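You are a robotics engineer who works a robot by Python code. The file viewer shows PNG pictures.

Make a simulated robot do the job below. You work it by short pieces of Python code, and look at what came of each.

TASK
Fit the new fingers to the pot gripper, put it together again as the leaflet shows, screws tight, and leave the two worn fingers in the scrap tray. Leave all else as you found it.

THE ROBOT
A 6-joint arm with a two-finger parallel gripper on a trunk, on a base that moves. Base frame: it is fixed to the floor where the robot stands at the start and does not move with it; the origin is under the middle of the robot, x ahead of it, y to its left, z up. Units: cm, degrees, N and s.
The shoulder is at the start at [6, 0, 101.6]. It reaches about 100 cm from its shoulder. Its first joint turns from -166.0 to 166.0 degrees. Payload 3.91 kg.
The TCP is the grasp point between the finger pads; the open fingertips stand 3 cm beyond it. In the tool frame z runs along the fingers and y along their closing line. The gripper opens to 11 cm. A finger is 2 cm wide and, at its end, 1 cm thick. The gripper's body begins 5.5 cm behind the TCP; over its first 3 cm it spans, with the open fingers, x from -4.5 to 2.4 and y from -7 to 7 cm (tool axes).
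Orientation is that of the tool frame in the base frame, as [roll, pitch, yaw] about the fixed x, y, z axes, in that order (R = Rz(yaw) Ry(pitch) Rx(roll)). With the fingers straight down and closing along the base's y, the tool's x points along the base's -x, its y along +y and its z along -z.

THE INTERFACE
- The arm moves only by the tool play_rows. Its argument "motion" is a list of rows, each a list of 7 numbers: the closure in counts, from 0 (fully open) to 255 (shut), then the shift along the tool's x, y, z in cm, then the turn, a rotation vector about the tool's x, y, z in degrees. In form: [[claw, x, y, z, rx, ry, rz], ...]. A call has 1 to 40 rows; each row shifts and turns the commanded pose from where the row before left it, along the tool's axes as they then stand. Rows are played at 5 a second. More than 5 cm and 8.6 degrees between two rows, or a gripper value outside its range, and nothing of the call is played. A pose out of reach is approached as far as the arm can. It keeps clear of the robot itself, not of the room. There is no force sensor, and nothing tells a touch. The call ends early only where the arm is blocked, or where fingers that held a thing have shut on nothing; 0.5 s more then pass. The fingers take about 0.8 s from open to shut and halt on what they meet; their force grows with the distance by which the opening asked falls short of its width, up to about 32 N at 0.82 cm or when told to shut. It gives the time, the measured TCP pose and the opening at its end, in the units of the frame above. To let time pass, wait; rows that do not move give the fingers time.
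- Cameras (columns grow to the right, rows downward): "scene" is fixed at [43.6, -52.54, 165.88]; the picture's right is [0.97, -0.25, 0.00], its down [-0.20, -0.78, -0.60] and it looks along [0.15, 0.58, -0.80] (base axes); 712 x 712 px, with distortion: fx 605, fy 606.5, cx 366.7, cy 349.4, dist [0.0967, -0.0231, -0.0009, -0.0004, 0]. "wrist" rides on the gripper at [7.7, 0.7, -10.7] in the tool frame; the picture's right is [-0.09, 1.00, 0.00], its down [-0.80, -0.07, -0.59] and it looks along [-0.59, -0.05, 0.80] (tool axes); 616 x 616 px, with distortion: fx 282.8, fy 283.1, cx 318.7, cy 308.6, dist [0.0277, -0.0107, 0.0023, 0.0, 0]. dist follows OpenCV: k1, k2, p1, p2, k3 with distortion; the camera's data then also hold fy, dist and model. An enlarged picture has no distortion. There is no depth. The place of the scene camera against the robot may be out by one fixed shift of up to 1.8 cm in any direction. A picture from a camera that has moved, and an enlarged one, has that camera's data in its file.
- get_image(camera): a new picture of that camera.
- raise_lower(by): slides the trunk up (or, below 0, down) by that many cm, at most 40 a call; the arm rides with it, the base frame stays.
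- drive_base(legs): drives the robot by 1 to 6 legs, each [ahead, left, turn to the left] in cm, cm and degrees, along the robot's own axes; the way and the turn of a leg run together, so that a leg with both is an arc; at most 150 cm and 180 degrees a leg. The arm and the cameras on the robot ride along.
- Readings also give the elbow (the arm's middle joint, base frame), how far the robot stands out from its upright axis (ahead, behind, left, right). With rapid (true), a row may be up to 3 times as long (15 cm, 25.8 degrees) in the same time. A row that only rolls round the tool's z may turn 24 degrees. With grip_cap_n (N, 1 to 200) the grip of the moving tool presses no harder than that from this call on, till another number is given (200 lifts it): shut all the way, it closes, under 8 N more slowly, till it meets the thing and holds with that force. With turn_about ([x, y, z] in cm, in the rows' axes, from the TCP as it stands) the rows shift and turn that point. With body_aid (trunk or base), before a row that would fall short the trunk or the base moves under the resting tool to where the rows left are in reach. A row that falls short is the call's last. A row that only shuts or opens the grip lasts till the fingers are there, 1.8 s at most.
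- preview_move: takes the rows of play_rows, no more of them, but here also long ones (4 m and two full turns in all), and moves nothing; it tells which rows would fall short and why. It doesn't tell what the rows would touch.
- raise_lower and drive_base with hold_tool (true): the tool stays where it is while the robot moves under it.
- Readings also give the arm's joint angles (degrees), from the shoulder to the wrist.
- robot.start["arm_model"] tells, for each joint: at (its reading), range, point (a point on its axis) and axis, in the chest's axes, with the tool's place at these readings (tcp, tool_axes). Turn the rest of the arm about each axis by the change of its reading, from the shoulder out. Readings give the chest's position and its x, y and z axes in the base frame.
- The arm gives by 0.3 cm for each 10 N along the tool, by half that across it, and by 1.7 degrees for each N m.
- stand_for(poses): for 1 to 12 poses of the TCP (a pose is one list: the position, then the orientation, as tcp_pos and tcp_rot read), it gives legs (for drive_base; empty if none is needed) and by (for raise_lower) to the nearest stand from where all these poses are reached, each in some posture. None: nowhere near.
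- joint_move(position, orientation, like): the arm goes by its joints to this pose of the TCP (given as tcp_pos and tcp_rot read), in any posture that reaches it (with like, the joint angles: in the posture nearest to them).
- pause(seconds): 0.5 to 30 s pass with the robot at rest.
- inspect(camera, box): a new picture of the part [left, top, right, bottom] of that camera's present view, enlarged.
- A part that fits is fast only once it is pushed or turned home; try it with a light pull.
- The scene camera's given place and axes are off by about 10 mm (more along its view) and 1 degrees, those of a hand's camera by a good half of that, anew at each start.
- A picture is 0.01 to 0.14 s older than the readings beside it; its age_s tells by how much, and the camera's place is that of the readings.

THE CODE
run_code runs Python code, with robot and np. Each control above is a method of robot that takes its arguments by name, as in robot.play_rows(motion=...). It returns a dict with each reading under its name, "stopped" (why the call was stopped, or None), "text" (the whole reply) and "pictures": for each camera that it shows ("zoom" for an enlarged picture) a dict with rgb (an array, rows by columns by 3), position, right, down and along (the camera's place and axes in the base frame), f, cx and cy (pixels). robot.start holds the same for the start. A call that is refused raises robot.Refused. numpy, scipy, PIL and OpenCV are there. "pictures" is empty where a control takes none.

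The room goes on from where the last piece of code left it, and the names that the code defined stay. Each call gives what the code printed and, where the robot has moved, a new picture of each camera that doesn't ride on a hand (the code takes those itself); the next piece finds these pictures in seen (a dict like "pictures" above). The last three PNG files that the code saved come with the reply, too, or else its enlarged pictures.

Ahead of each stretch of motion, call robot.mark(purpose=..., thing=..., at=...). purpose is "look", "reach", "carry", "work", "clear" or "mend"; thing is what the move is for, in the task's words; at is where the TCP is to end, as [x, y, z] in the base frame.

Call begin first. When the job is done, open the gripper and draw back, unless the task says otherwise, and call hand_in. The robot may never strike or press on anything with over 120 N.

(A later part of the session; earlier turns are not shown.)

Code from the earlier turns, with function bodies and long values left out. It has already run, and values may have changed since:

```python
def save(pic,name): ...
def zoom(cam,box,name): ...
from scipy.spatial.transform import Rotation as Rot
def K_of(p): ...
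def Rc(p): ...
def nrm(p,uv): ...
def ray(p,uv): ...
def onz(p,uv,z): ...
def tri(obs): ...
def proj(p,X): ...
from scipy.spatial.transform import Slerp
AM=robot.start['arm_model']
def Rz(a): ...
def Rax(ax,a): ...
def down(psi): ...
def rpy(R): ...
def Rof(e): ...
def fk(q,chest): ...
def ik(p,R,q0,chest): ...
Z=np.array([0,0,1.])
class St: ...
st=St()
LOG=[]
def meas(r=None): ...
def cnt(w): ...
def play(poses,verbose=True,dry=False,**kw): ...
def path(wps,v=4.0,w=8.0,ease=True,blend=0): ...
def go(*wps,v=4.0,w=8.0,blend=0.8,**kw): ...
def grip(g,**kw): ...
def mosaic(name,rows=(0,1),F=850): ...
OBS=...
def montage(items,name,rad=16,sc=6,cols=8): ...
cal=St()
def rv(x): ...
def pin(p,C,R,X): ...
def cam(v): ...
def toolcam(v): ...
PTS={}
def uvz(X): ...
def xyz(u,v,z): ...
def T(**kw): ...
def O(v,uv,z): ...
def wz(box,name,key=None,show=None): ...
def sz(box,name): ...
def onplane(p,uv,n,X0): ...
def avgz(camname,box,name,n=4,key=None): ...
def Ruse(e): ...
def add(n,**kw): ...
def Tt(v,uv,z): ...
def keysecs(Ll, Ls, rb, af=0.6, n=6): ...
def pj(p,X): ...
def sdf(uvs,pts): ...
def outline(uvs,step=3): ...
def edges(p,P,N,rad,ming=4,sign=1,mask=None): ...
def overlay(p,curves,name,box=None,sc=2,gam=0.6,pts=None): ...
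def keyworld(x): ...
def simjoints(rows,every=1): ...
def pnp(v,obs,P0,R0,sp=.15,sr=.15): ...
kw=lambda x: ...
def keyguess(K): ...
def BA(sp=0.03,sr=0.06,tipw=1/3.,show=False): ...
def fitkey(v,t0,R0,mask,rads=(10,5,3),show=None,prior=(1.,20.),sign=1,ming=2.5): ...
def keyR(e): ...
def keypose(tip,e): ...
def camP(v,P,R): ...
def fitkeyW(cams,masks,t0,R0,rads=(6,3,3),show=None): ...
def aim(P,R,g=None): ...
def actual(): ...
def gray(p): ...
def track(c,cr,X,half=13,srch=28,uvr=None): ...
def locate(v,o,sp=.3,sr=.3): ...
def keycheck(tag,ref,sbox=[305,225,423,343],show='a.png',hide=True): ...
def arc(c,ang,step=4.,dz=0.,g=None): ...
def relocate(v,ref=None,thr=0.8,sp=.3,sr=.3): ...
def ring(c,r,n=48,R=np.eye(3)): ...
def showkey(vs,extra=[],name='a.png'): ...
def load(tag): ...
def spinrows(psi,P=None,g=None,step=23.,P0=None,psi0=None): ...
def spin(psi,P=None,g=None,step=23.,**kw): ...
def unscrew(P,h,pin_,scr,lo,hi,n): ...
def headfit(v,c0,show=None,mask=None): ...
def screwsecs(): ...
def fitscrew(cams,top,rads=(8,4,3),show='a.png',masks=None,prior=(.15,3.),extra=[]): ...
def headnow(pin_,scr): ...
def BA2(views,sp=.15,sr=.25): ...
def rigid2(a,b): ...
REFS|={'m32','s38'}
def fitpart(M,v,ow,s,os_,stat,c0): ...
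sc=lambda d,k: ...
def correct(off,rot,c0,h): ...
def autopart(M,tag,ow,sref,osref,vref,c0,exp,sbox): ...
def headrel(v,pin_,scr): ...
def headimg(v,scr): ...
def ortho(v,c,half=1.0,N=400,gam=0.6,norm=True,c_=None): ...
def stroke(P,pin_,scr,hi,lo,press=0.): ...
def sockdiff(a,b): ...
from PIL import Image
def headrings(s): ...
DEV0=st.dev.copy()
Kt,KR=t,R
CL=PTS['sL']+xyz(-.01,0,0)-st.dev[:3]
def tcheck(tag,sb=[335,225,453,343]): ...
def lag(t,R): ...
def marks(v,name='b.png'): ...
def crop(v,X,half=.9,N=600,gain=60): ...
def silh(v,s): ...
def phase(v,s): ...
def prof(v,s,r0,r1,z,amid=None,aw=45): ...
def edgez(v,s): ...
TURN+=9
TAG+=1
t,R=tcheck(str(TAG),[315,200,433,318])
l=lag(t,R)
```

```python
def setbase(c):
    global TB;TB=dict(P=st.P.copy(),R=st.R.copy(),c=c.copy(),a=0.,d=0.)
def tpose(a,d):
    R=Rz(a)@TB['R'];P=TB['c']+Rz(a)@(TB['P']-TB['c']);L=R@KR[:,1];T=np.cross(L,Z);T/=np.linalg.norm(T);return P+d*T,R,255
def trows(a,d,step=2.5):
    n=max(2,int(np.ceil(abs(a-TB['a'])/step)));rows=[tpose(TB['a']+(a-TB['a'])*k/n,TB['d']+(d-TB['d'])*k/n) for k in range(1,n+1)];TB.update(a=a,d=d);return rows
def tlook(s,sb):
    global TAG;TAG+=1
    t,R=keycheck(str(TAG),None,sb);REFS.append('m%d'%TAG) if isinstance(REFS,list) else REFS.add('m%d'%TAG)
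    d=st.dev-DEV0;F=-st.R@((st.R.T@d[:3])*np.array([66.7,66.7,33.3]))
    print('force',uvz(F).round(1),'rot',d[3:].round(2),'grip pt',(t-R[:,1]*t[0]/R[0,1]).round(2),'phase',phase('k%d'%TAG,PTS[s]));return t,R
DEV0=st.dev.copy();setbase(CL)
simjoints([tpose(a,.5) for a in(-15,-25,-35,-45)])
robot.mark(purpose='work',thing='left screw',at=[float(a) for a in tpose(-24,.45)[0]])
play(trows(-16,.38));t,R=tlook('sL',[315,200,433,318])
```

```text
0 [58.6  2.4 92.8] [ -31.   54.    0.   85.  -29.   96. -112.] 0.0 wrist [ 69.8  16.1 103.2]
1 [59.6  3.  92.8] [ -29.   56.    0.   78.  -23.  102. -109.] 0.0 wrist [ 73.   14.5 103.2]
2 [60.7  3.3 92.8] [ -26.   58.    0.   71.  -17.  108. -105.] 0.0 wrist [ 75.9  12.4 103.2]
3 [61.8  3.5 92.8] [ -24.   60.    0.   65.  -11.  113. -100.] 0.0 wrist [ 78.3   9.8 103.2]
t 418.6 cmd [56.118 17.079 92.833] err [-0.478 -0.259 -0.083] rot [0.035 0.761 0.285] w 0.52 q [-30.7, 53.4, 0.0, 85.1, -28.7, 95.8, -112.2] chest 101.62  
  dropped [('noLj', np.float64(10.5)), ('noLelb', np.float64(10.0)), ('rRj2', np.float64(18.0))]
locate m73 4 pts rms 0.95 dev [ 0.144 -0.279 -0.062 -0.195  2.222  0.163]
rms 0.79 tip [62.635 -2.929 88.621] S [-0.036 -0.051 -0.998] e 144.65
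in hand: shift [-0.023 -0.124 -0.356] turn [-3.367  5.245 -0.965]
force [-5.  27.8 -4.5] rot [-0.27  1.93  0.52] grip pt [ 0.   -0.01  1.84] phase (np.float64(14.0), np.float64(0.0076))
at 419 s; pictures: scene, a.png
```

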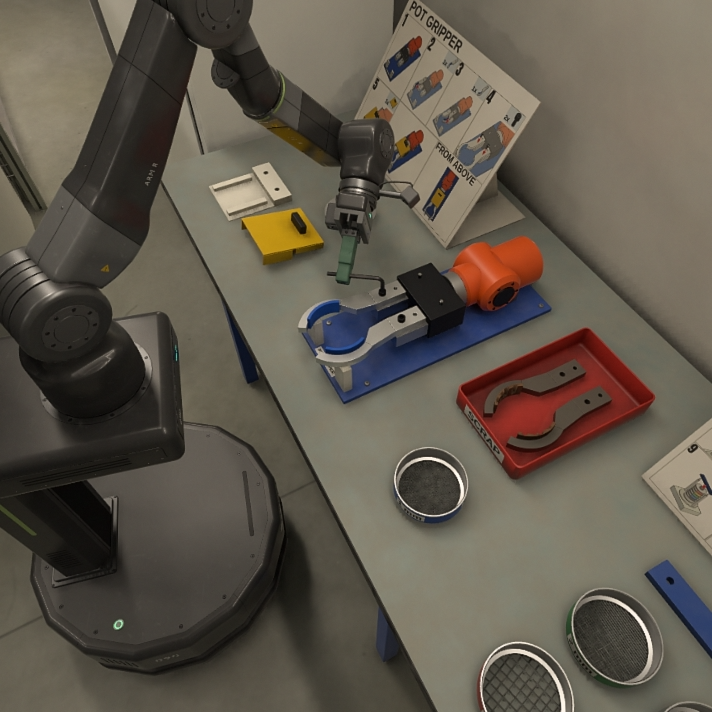

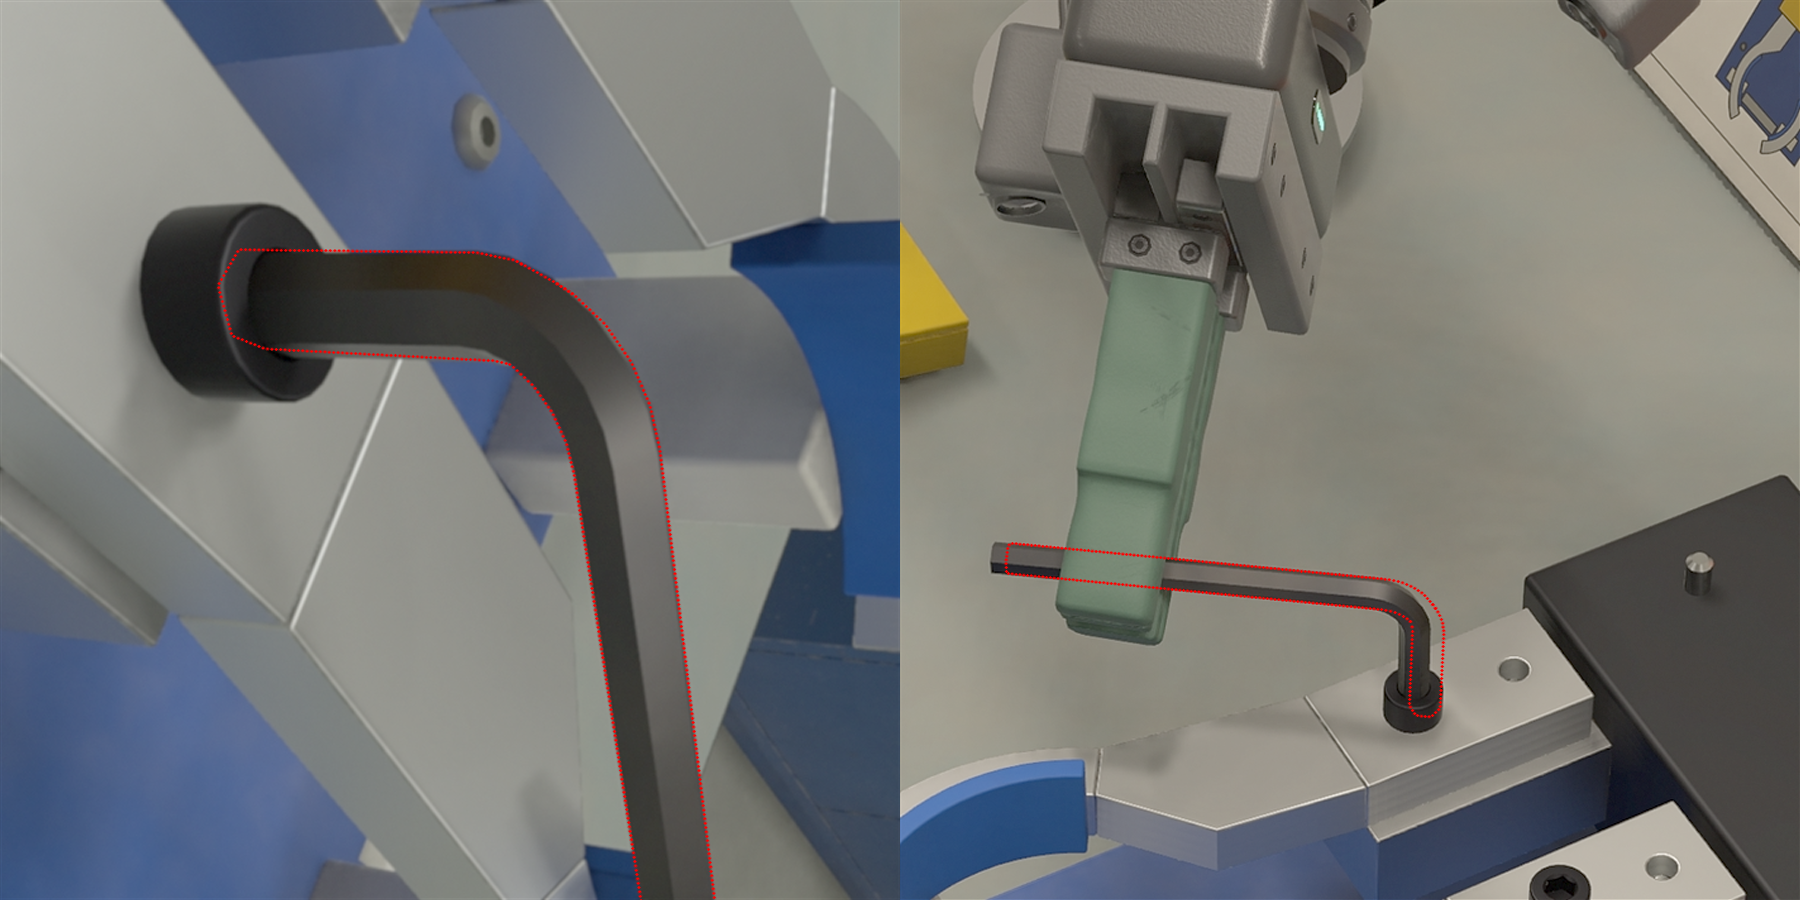

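```python
for k in ['m64','m65','m66','m67','m68','m69','m70','m71','m72','m73']:
    if k in REFS: REFS.remove(k)
for n in OBS: OBS[n].pop('m73',None)
st.dev=np.array([-.2,-.25,0,0,.7,.4]);cal.dev['m73']=st.dev.copy();marks('m73')
```

```text
boltFR [845. 359.]; boltFL [660. 822.]; lab1 [801. 761.]; lab2 [779. 744.]; jawR1 [874. 139.]; jawL1 [750. 438.]; jawR2 [804. 310.]; lab3 [870. 578.]; lab4 [852. 555.]; jawL2 [673. 629.]; npL [559. 286.]; nLj1 [808. 459.]; nLj2 [746. 615.]; noLj [868. 774.]; noLelb [894. 602.]; nLe1 [524.  73.]; ntip [1026.  793.]; rRj1 [931. 146.]; rRj2 [876. 285.]; roRj [1027.  337.]; roRelb [961. 421.]; rtip [1079.  639.];
at 419 s; pictures: b.png
```

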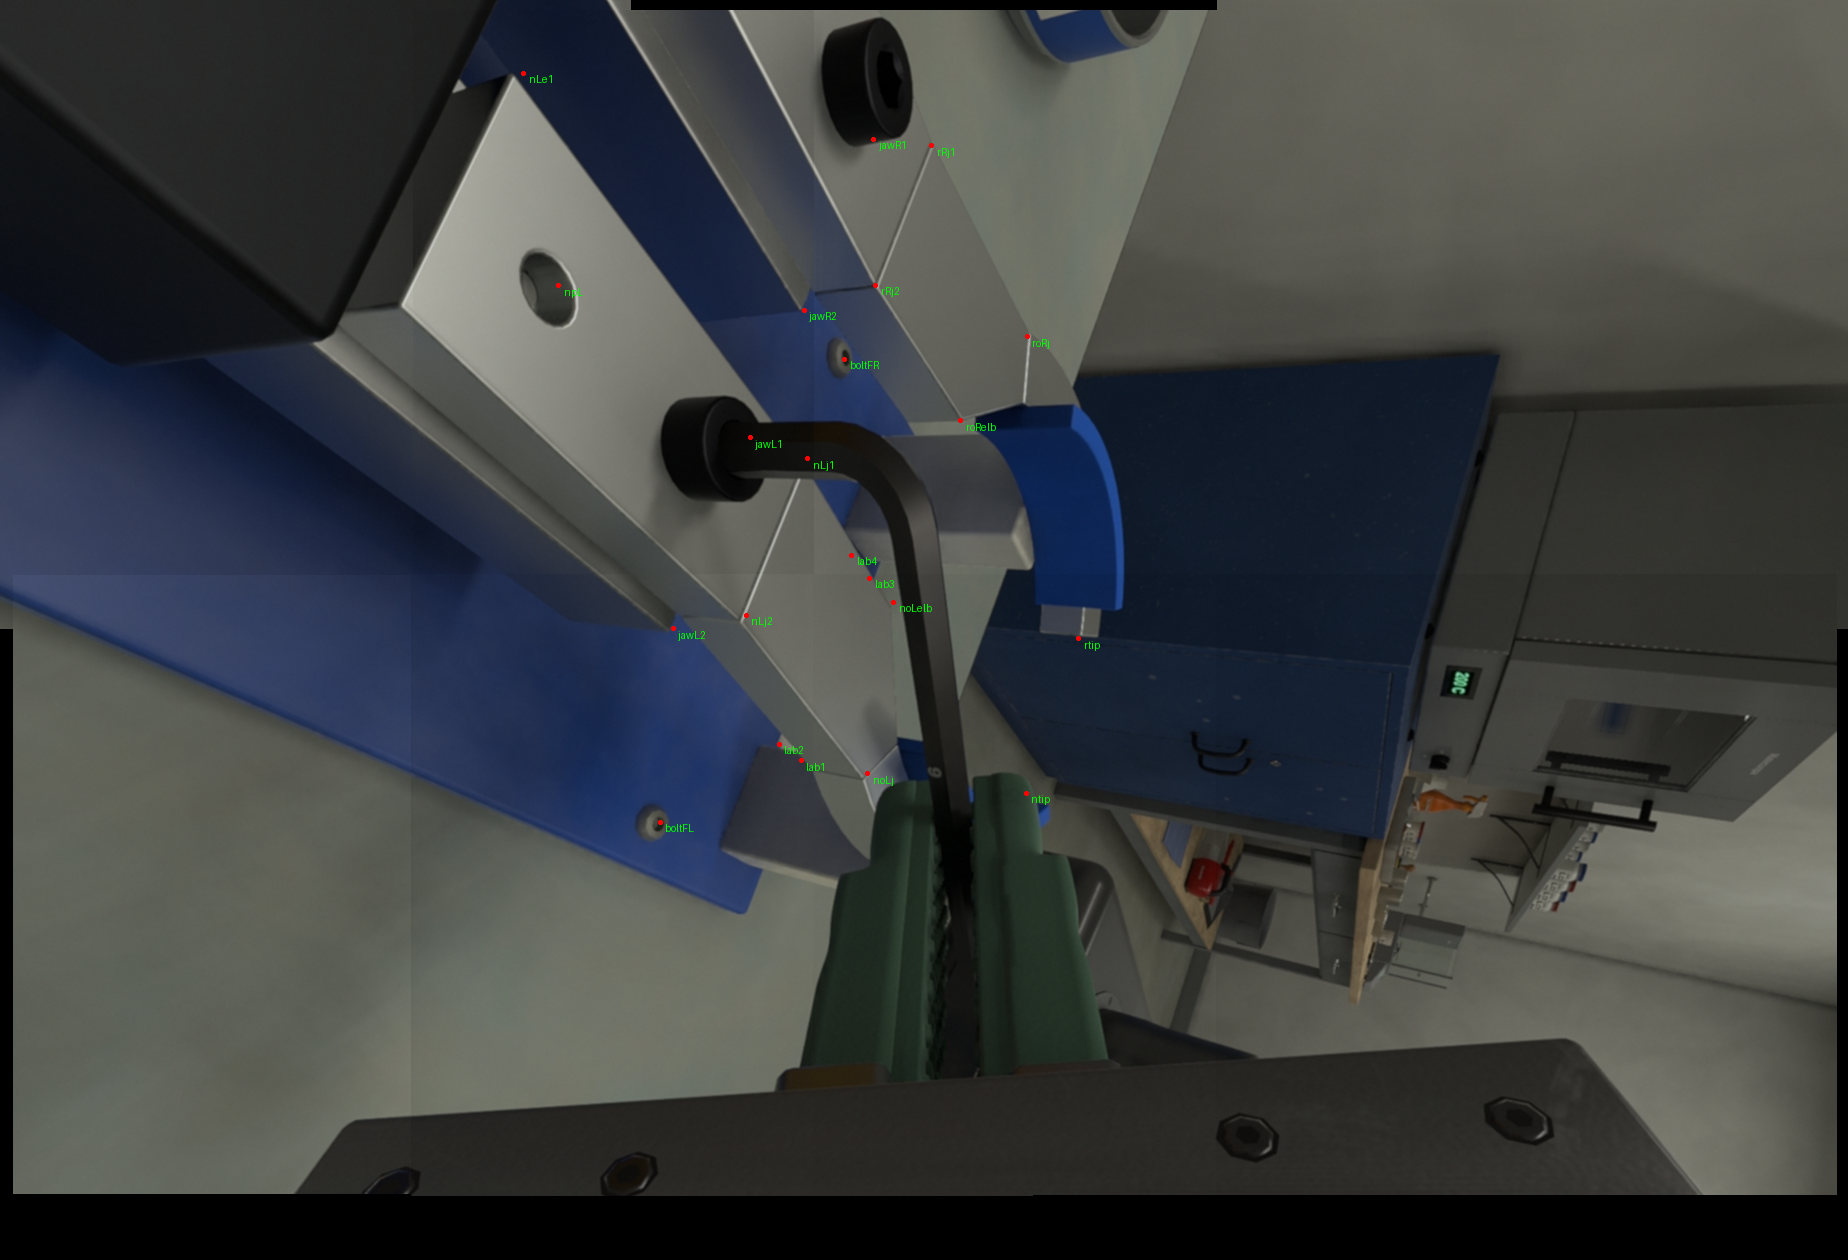

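```python
locate('m73',{'nLe1':(513,75),'npL':(549,288),'nLj2':(742,620),'jawL2':(671,631),'noLj':(864,778),'rRj1':(932,147),'rRj2':(877,287),'roRj':(1030,336),'roRelb':(962,419),'jawR2':(803,309),'boltFR':(845,356),'boltFL':(659,824),'rtip':(1081,636)},sr=1.)
REFS.append('m73') if isinstance(REFS,list) else REFS.add('m73')
def refit(tag,s,t0,R0):
    Pa,Ra=actual();tip=PTS[s]-[0,0,.42];cs=[cam('k'+tag),cam('s'+tag)]
    mk=[(lambda a,c=c:np.linalg.norm(a-pj(c,tip))>0.75*c['f']/np.linalg.norm(tip-c['position'])) for c in cs]
    tw,Rw=fitkeyW(cs,mk,Pa+Ra@t0,Ra@R0,rads=(10,5,3),show='a.png');t,R=Ra.T@(tw-Pa),Ra.T@Rw
    print('in hand: shift',t-Kt,'turn',Rot.from_matrix(R@KR.T).as_rotvec(degrees=True))
    d=st.dev-DEV0;F=-st.R@((st.R.T@d[:3])*np.array([66.7,66.7,33.3]))
    print('force',uvz(F).round(1),'rot',d[3:].round(2),'grip pt',(t-R[:,1]*t[0]/R[0,1]).round(2),'phase',phase('k'+tag,PTS[s]));return t,R
t,R=refit('73','sL',t,R)
```

```text
locate m73 13 pts rms 2.15 dev [-0.236 -0.432 -0.013  0.561  0.693  0.149]
rms 0.69 tip [62.42  -2.862 88.812] S [-0.005 -0.03  -1.   ] e 143.96
in hand: shift [-0.003 -0.115 -0.454] turn [-2.612  4.487 -1.019]
force [ 17.8  26.1 -11.8] rot [0.49 0.41 0.5 ] grip pt [ 0.   -0.    1.66] phase (np.float64(13.9), np.float64(0.001))
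at 419 s; pictures: a.png
```

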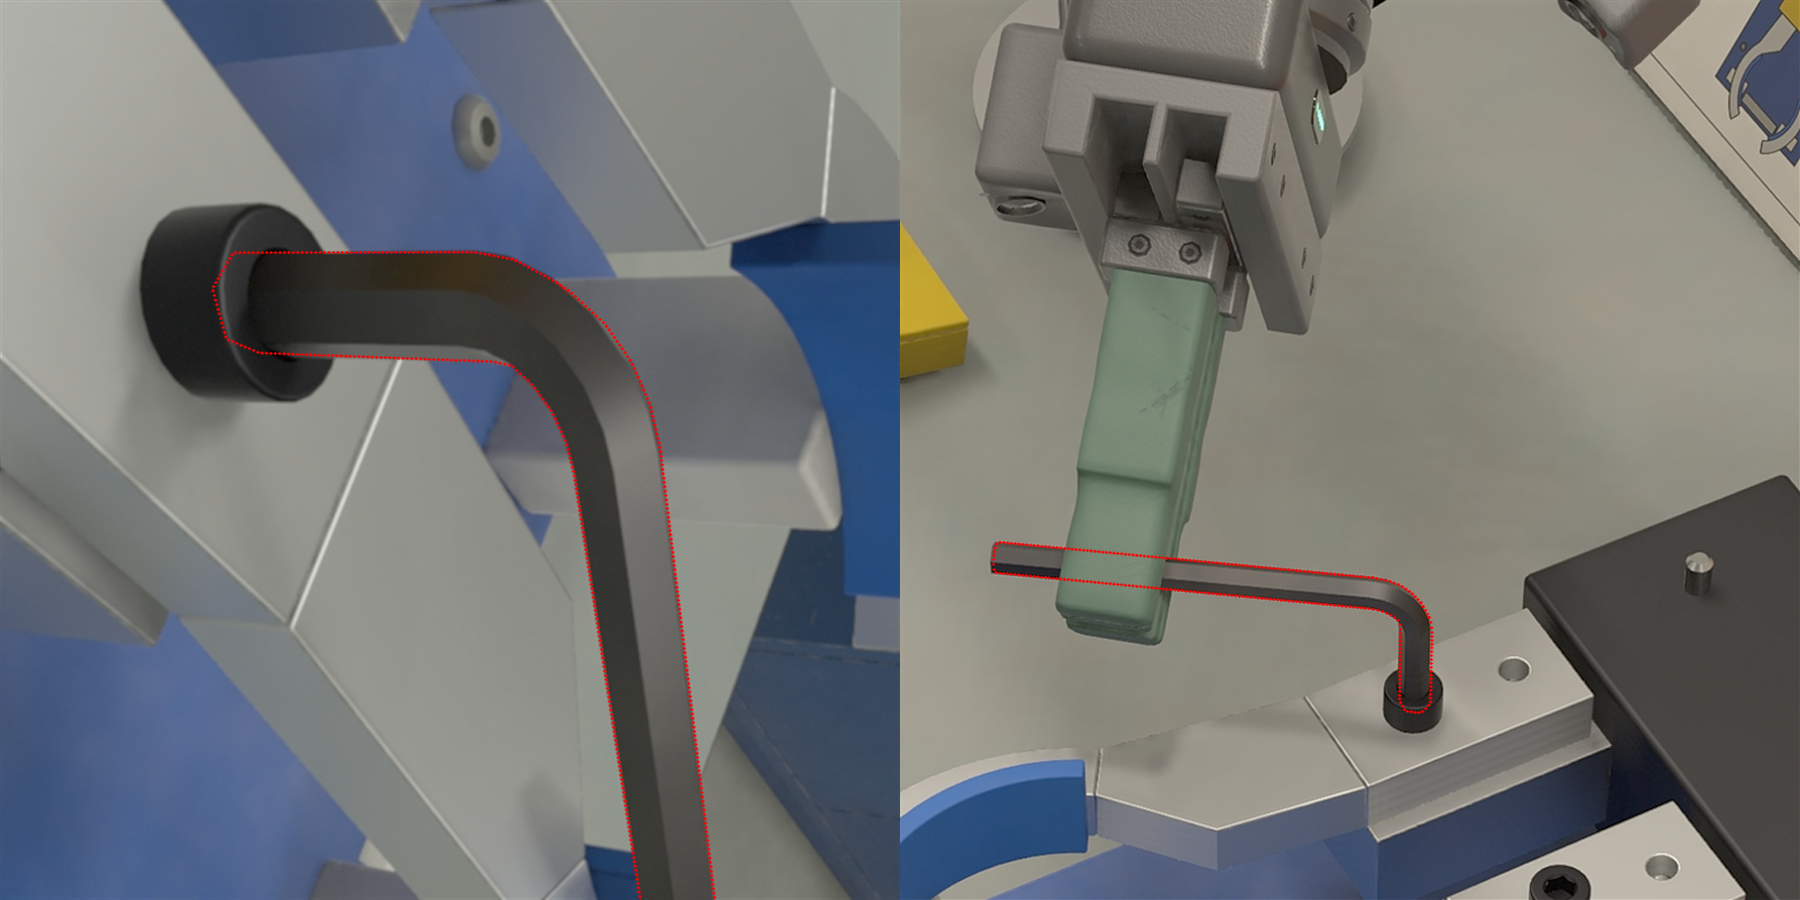

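```python
robot.mark(purpose='clear',thing='left screw',at=[float(a) for a in tpose(-9,.05)[0]+[0,0,1.9]])
play(trows(-9,.05));st.dev=DEV0.copy();t,R=tlook('sL',[315,200,433,318])
```

```text
t 419.5 cmd [55.523 16.134 92.833] err [-0.403  0.306 -0.223] rot [-0.281  0.098 -0.216] w 0.51 q [-32.0, 51.9, 0.0, 89.5, -33.0, 91.4, -113.0] chest 101.57  
  dropped [('noLelb', np.float64(18.2)), ('rRj1', np.float64(3.6))]
locate m74 11 pts rms 1.92 dev [ 0.051  0.184 -0.124  0.304  0.313 -0.596]
rms 0.76 tip [62.474 -2.83  88.767] S [ 0.007 -0.031 -0.999] e 148.0
in hand: shift [ 0.021  0.013 -0.266] turn [-2.34   2.578  0.093]
force [-1.1  2.5  4.6] rot [ 0.23  0.03 -0.24] grip pt [ 0.   -0.    1.64] phase (np.float64(12.6), np.float64(0.0008))
at 420 s; pictures: scene, a.png
```

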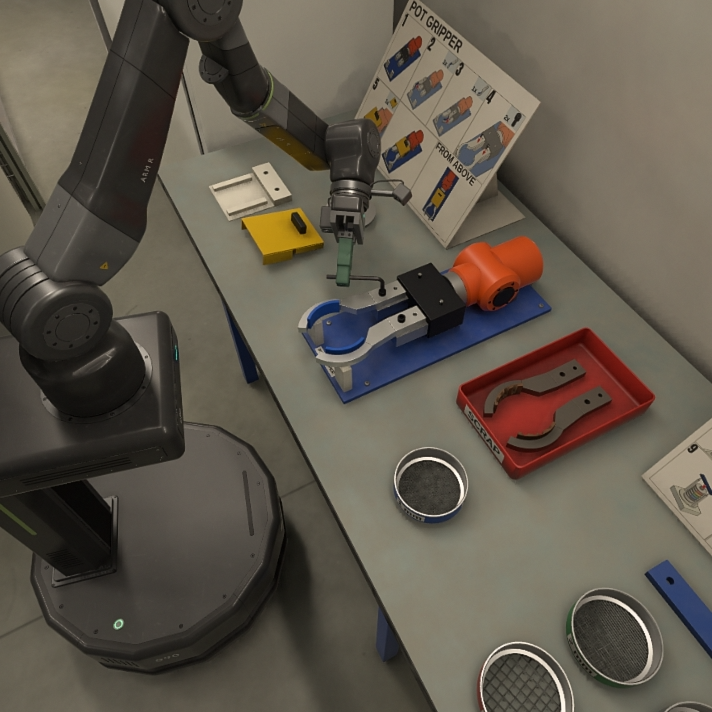

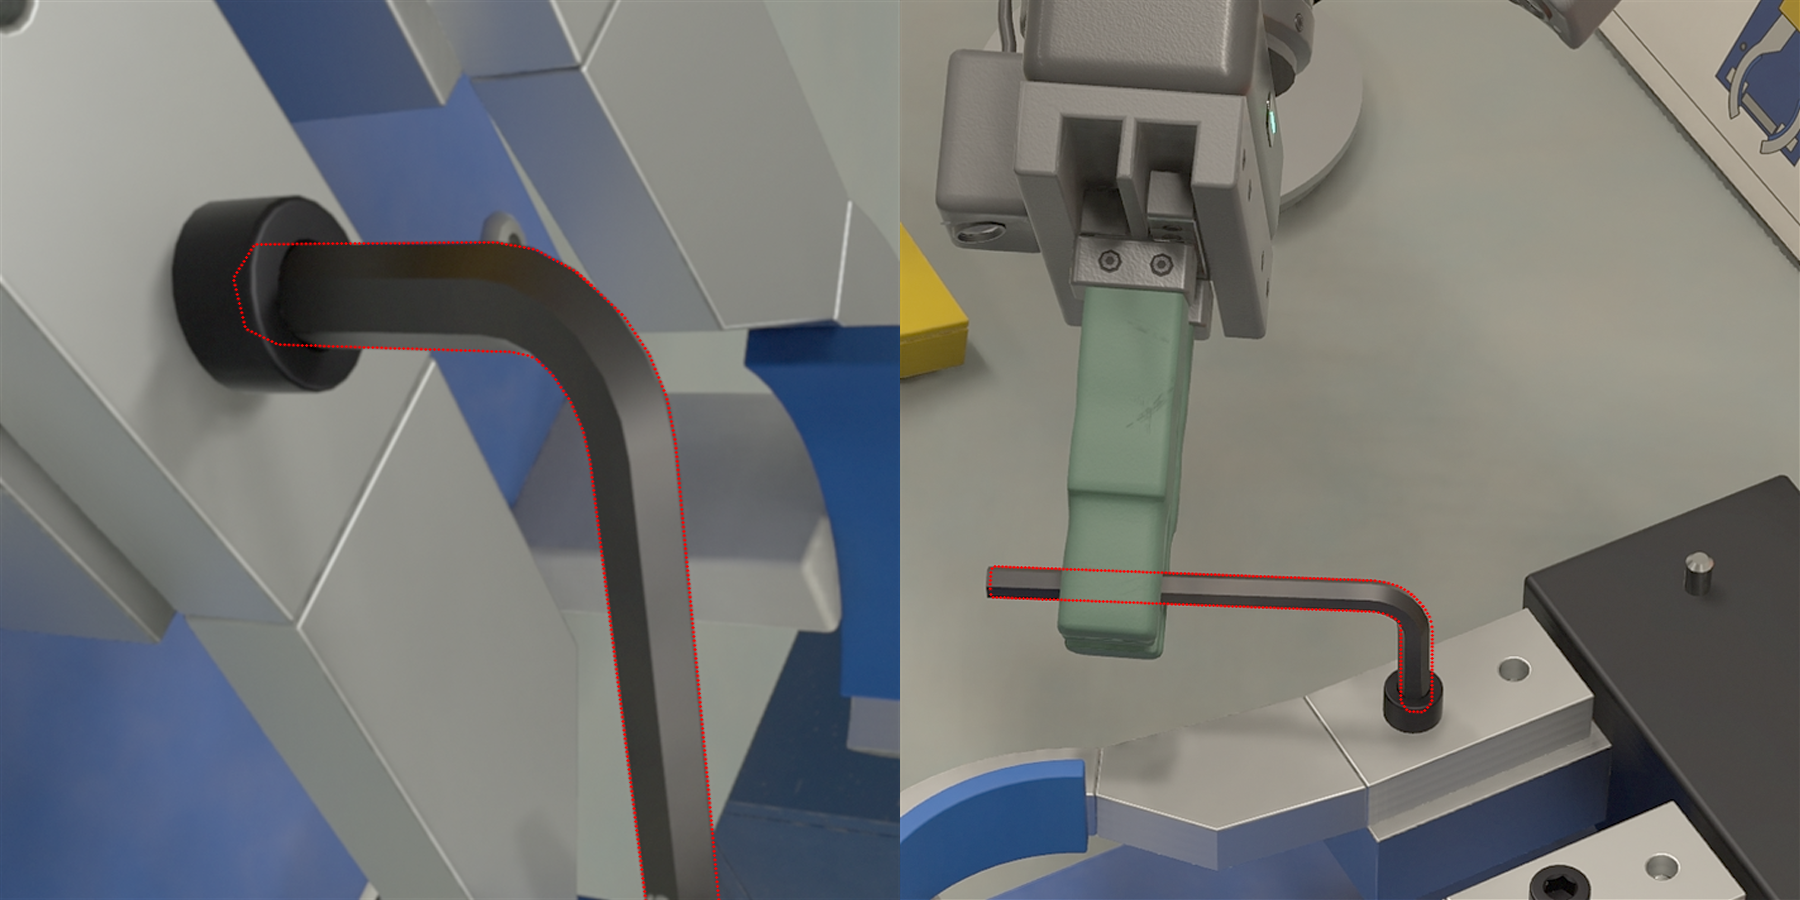

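```python
print([phase(v,PTS['sR']) for v in('k64','k65','k66')])
avgz('wrist',[215,90,425,300],'k74w',3,key='m74')
t1,R1=fitkey('k74w',t,R,lambda a:a[1]<490 and a[0]>110,rads=(6,3,3),sign=0,ming=1);print(t1,t)
Kt,KR=(t+t1)/2,Slerp([0,1],Rot.from_matrix([R,R1]))(.5).as_matrix()
print([j['range'] for j in AM['joints']] if 'joints' in AM else AM.keys())
simjoints([keypose(PTS['sR']-[0,0,.4],e)+(255,) for e in(150,172,160,140,120,110,100,95)])
simjoints([keypose(PTS['sR']-[0,0,.4],e)+(255,) for e in(150,172,190,205,220,232)])
avgz('scene',[345,245,463,363],'s74b',6)
Image.fromarray(np.hstack([ortho('s74b',uvz(PTS['sR']),norm=100,N=600),ortho('m65',uvz(PTS['sR']),norm=60,N=600)])).save('b.png')
```

```text
[(np.float64(7.2), np.float64(0.0007)), (np.float64(7.5), np.float64(0.0008)), (np.float64(6.8), np.float64(0.0006))]
k74w rms 0.57 292 grip pt [0.    0.002 1.588] lever 6.322 L [-0.999 -0.004  0.037] S [ 0.023 -0.854  0.52 ] tip [ 6.392 -2.74   3.04 ]
[6.317 0.031 1.354] [6.305 0.035 1.366]
dict_keys(['at', 'range', 'point', 'axis', 'slides', 'tcp', 'tool_axes'])
0 [57.7 -4.9 92.9] [ -24.   50.    0.   93.  -39.   86. -118.] 0.0 wrist [ 67.2   9.8 103.6]
1 [56.4 -7.  92.9] [ -24.   45.    0.  108.  -58.   70. -119.] 0.0 wrist [ 59.7  10.2 103.6]
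2 [57.  -5.8 92.9] [ -24.   48.    0.  100.  -47.   79. -119.] 0.0 wrist [ 63.8  10.3 103.6]
3 [58.5 -4.1 92.9] [ -23.   53.    0.   85.  -33.   93. -117.] 0.0 wrist [ 70.4   8.7 103.6]
4 [60.5 -3.1 92.9] [ -19.   58.    0.   72.  -20.  106. -110.] 0.0 wrist [ 76.    4.9 103.6]
5 [61.6 -2.8 92.9] [ -17.   60.    0.   66.  -14.  111. -105.] 0.0 wrist [ 78.3   2.3 103.6]
6 [62.7 -2.8 92.9] [-14.  62.   0.  60.  -7. 116. -99.] 0.0 wrist [ 80.   -0.6 103.6]
7 [63.3 -2.8 92.9] [-13.  63.   0.  57.  -4. 118. -96.] 0.0 wrist [ 80.7  -2.2 103.6]
0 [57.7 -4.9 92.9] [ -24.   50.    0.   93.  -39.   86. -118.] 0.0 wrist [ 67.2   9.8 103.6]
1 [56.4 -7.  92.9] [ -24.   45.    0.  108.  -58.   70. -119.] 0.0 wrist [ 59.7  10.2 103.6]
2 [56.  -8.9 92.9] [ -19.   41.    0.  120.  -81.   59. -114.] 0.0 wrist [ 53.8   8.4 103.6]
3 [ 56.2 -10.6  92.9] [ -10.   39.    0.  126. -108.   53. -108.] 0.0 wrist [ 49.6   5.6 103.6]
4 [ 56.8 -12.2  92.9] [   4.   37.    0.  129. -139.   47. -102.] 0.0 wrist [ 46.2   1.7 103.6]
5 [ 57.5 -13.3  92.9] [  14.   37.    0.  127. -165.   42.  -97.] 0.0 wrist [ 44.3  -1.9 103.6]
at 420 s; pictures: b.png
```

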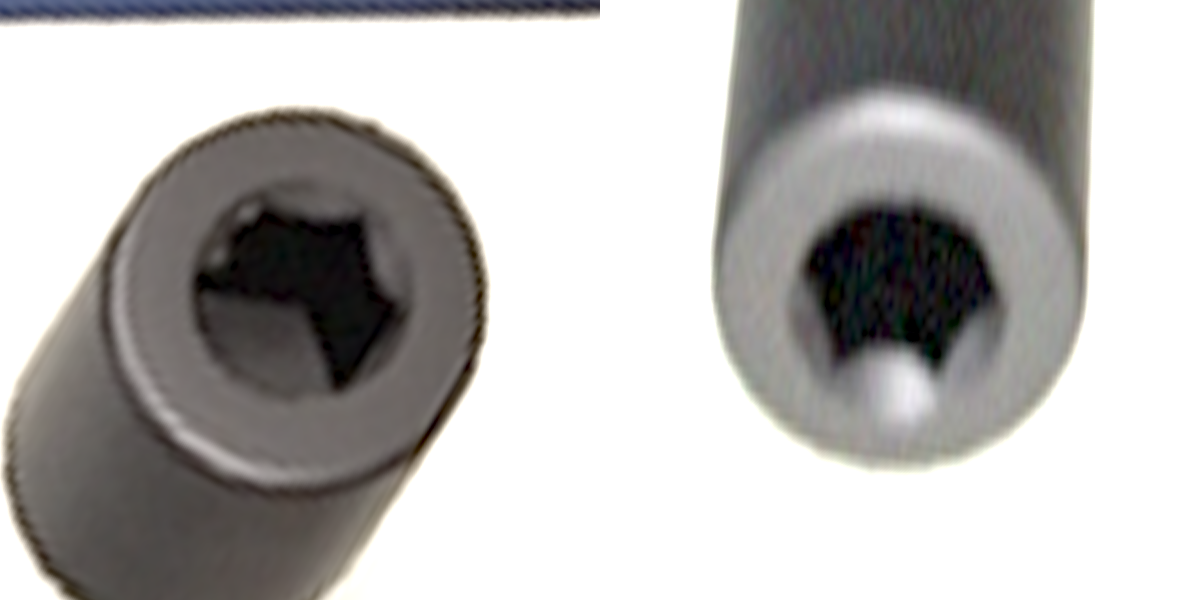

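```python
print(AM['range'])
Ph,Rh=keypose(PTS['sR']+[0,0,.4],172.2)
st.dev=np.array([.05,.2,0.,.13,.1,-.1]);Pc,Rc_,_=aim(Ph,Rh)
robot.mark(purpose='carry',thing='hex key',at=[float(a) for a in Pc])
rows=[(st.P+[0,0,h],st.R,255) for h in(.15,.45,.9,1.5)]
P0,R0=st.P.copy(),st.R.copy();st.P=rows[-1][0]
rows+=path([(P0+[0,0,2.2],R0,None),(Pc+[0,0,1.3],Rc_,None),(Pc,Rc_,None)],v=1.5,w=6,blend=.7);st.P=P0
play(rows,grip_cap_n=20)
TAG+=1;t,R=keycheck(str(TAG),None,[340,235,458,353],hide=False);marks('m%d'%TAG)
```

```text
[[-164.0, 164.0], [-84.0, 118.0], [0.0, 0.0], [2.0, 152.0], [-164.0, 164.0], [-115.0, 115.0], [-172.0, 172.0]]
t 422.7 cmd [56.322  7.267 93.696] err [-0.182  0.173 -0.186] rot [-0.191 -0.099  0.119] w 0.54 q [-24.5, 44.0, 0.0, 108.9, -58.3, 70.8, -118.3] chest 101.55  
  dropped [('rpR', np.float64(7.5)), ('rRj1', np.float64(23.7)), ('rRj2', np.float64(5.6)), ('rRe1', np.float64(5.4))]
locate m75 9 pts rms 2.25 dev [ 0.037  0.152 -0.038  0.185 -0.076  0.126]
rms 0.53 tip [62.424 -9.208 89.55 ] S [ 0.002  0.011 -1.   ] e 172.29
in hand: shift [-0.005 -0.013  0.047] turn [ 0.608 -0.181 -0.07 ]
boltFR [711. 718.]; boltFL [ 214. 1123.]; lab1 [ 500. 1094.]; lab2 [ 473. 1067.]; jawR1 [726. 519.]; jawL1 [436. 701.]; jawR2 [576. 615.]; lab3 [675. 921.]; lab4 [659. 892.]; scr1 [854. 126.]; scr2 [1088.   62.]; scr3 [917. 101.]; jawL2 [176. 866.]; npL [ 49. 389.]; nLj1 [474. 735.]; nLj2 [268. 876.]; noLj [ 449. 1137.]; noLelb [575. 933.]; nLe1 [110. 182.]; rpR [587. 225.]; rRj1 [770. 534.]; rRj2 [653. 613.]; roRj [858. 736.]; roRelb [745. 779.]; rRe1 [629.  85.]; rtip [ 869. 1046.];
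at 423 s; pictures: scene, a.png, b.png
```

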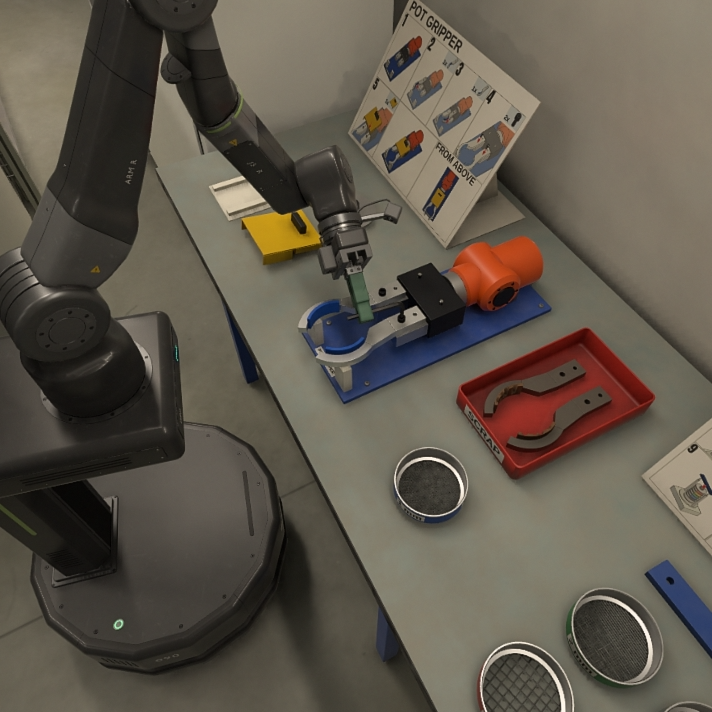

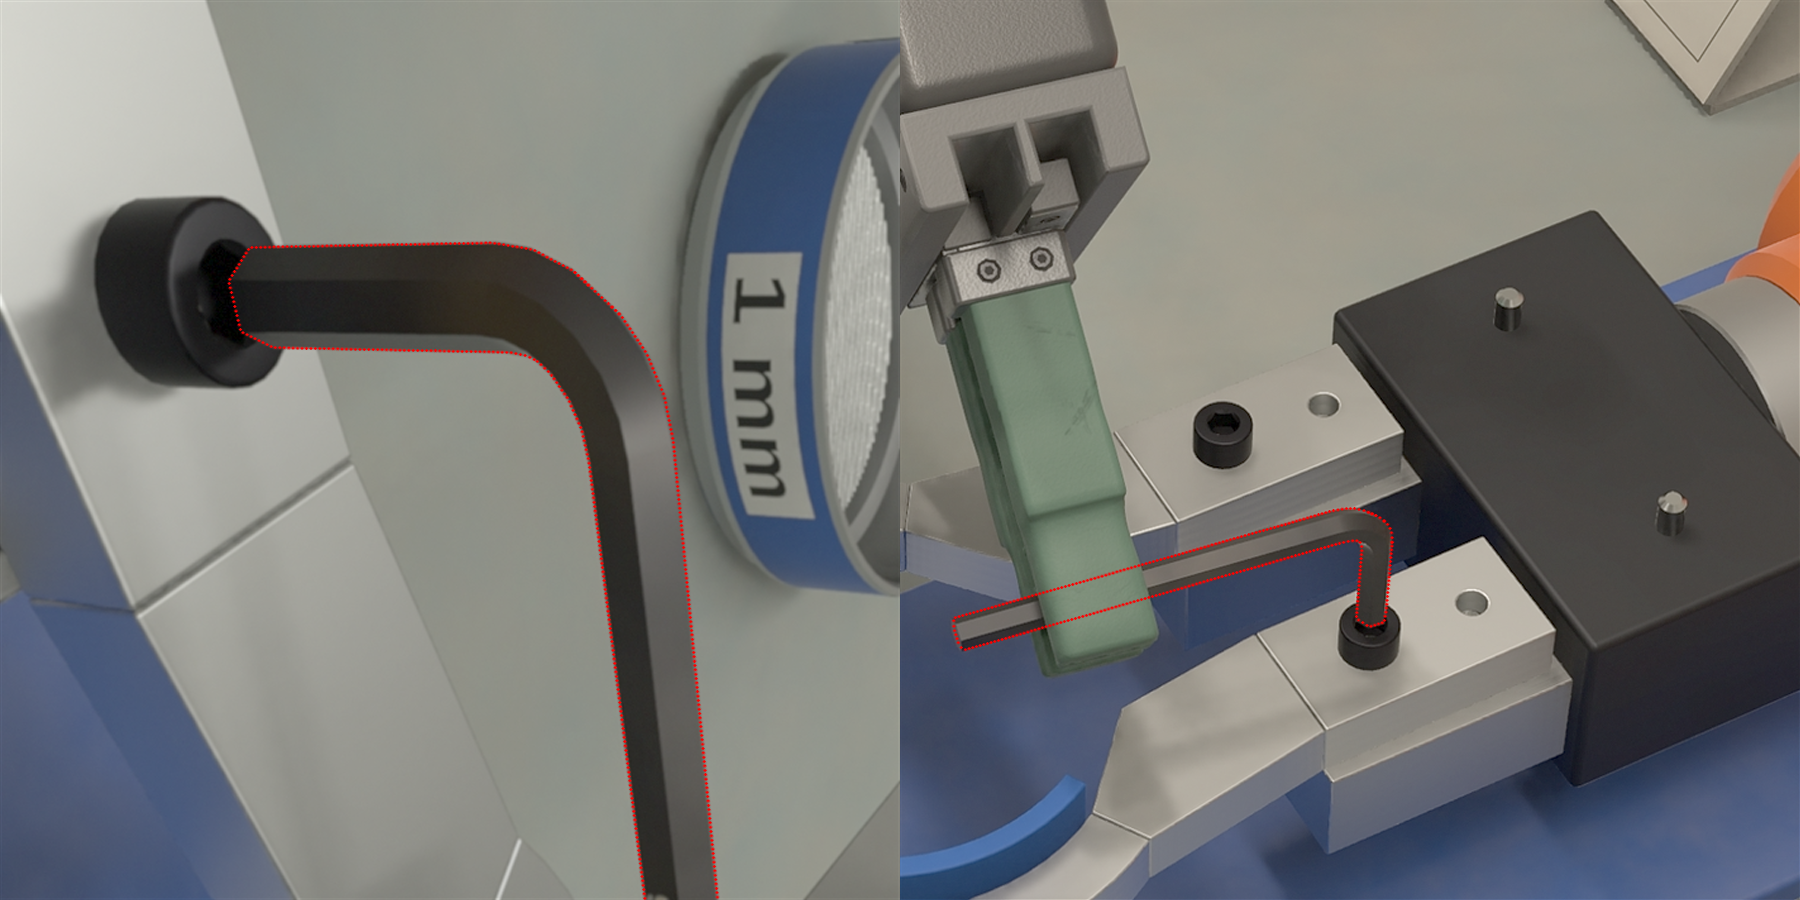

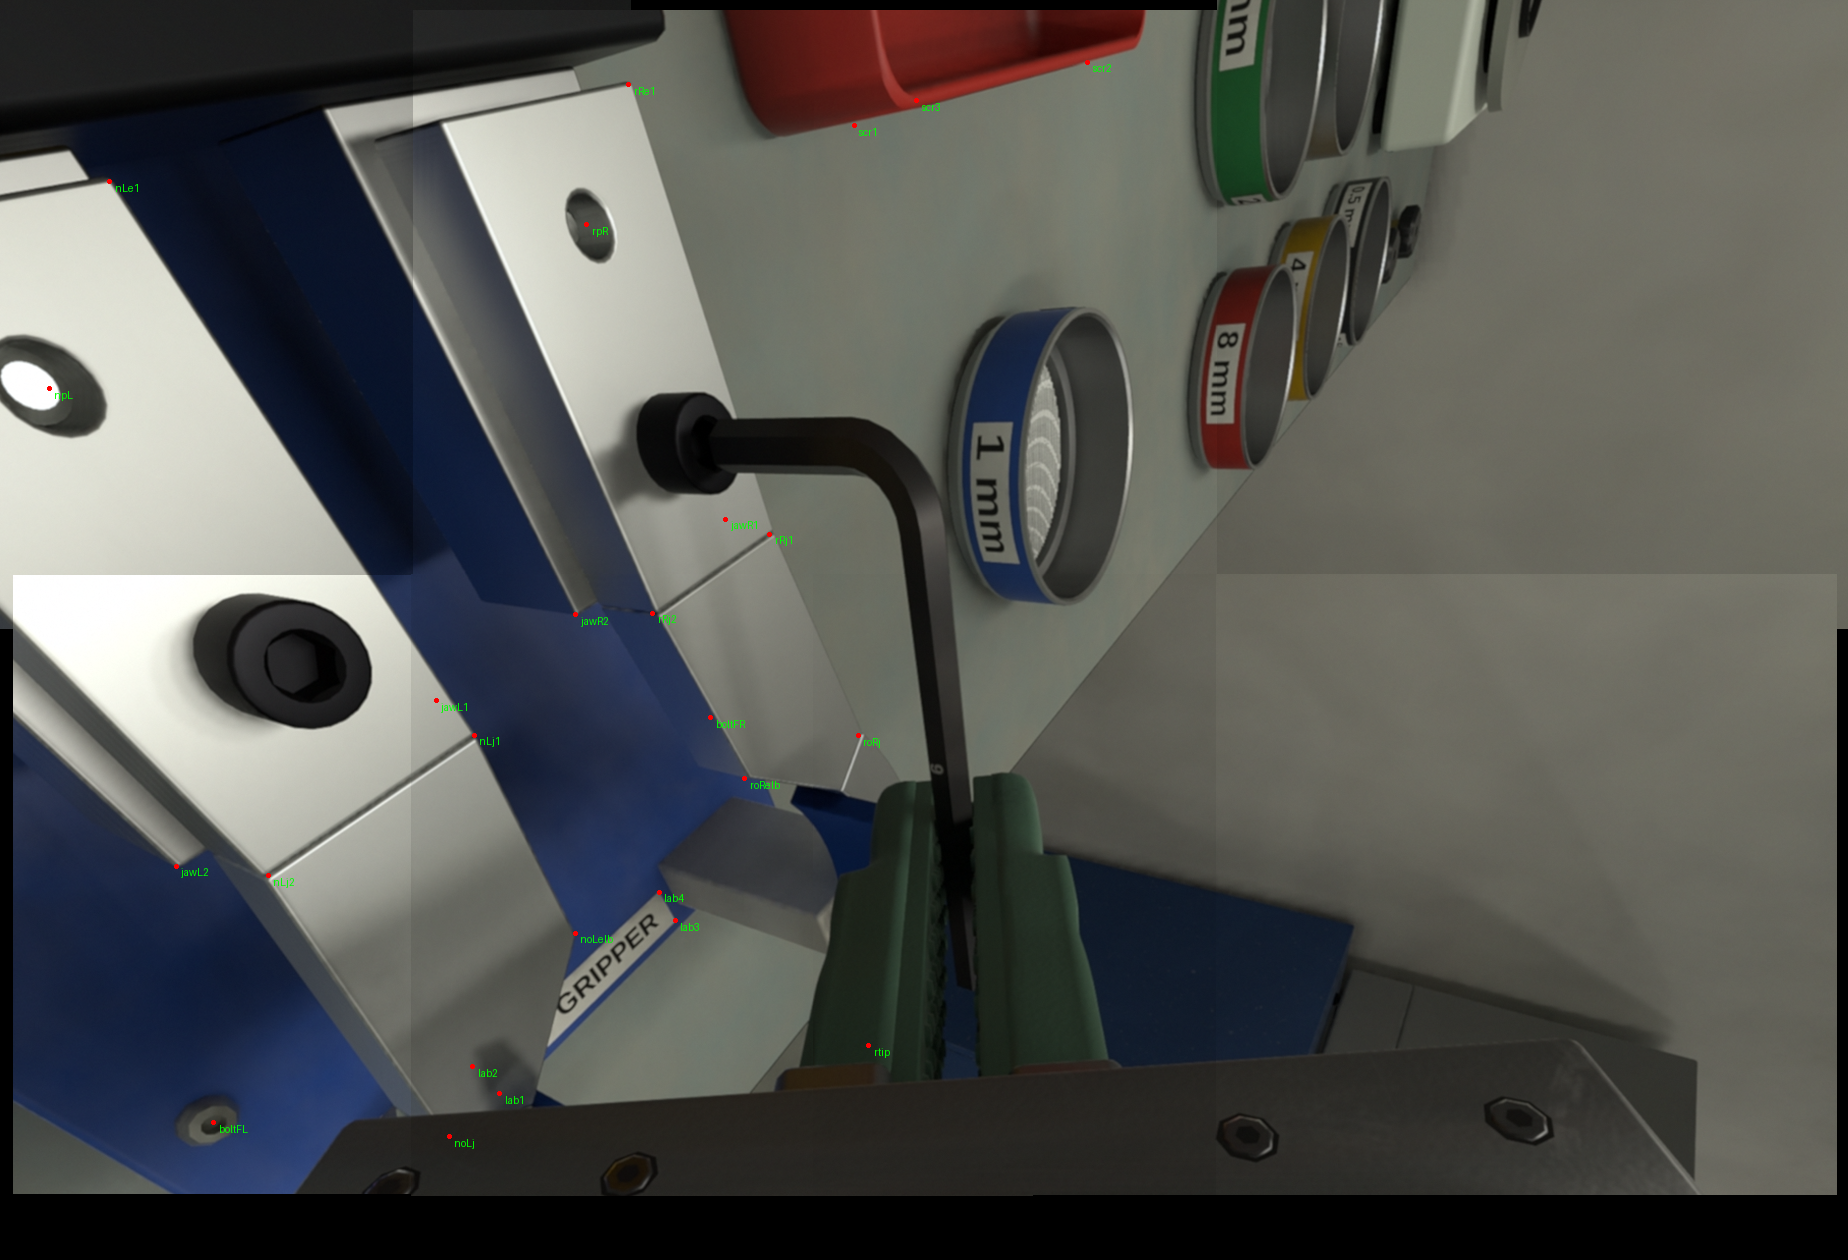

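```python
for n in OBS: OBS[n].pop('m75',None)
for n in ('rpR','rRj1','rRj2','roRj','roRelb','rRe1','rtip'): PTS[n]=PTS[n]+[0,0,.035]
locate('m75',{'nLe1':(110,182),'npL':(48,386),'nLj1':(475,738),'nLj2':(268,877),'jawL2':(176,866),'noLelb':(575,933),'rpR':(591,225),'rRe1':(630,84),'rRj1':(773,535),'rRj2':(658,614),'roRj':(862,735),'roRelb':(749,777),'jawR2':(576,614),'lab3':(676,921),'lab4':(660,892),'boltFL':(213,1124)})
REFS.append('m75') if isinstance(REFS,list) else REFS.add('m75')
Kt,KR=t,R
p=st.P+xyz(.0,.02,0)
robot.mark(purpose='work',thing='right screw',at=[float(a) for a in p-[0,0,.8]])
play([(p-[0,0,h],st.R,255) for h in(.08,.25,.42,.58,.72,.8)])
DEV0=st.dev.copy();t,R=tlook('sR',[340,235,458,353])
```

```text
locate m75 16 pts rms 1.76 dev [ 0.042  0.132 -0.07   0.27  -0.044  0.158]
t 423.9 cmd [56.317  7.286 92.896] err [-0.367  0.154 -0.156] rot [-0.272 -0.308  0.221] w 0.51 q [-24.5, 45.0, 0.0, 109.0, -58.7, 70.2, -117.2] chest 101.55  
  dropped [('noLelb', np.float64(26.7)), ('rpR', np.float64(5.9)), ('roRelb', np.float64(30.7)), ('rRe1', np.float64(3.6))]
locate m76 12 pts rms 1.71 dev [ 0.035  0.156 -0.074  0.223 -0.067  0.153]
rms 0.61 tip [62.472 -9.11  88.791] S [ 0.013  0.019 -1.   ] e 172.46
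in hand: shift [ 0.003  0.042 -0.081] turn [0.497 0.431 0.397]
force [ 0.1 -1.2  0.6] rot [-0.05 -0.02 -0.01] grip pt [ 0.   -0.01  1.61] phase (np.float64(6.0), np.float64(0.0009))
at 424 s; pictures: scene, a.png
```

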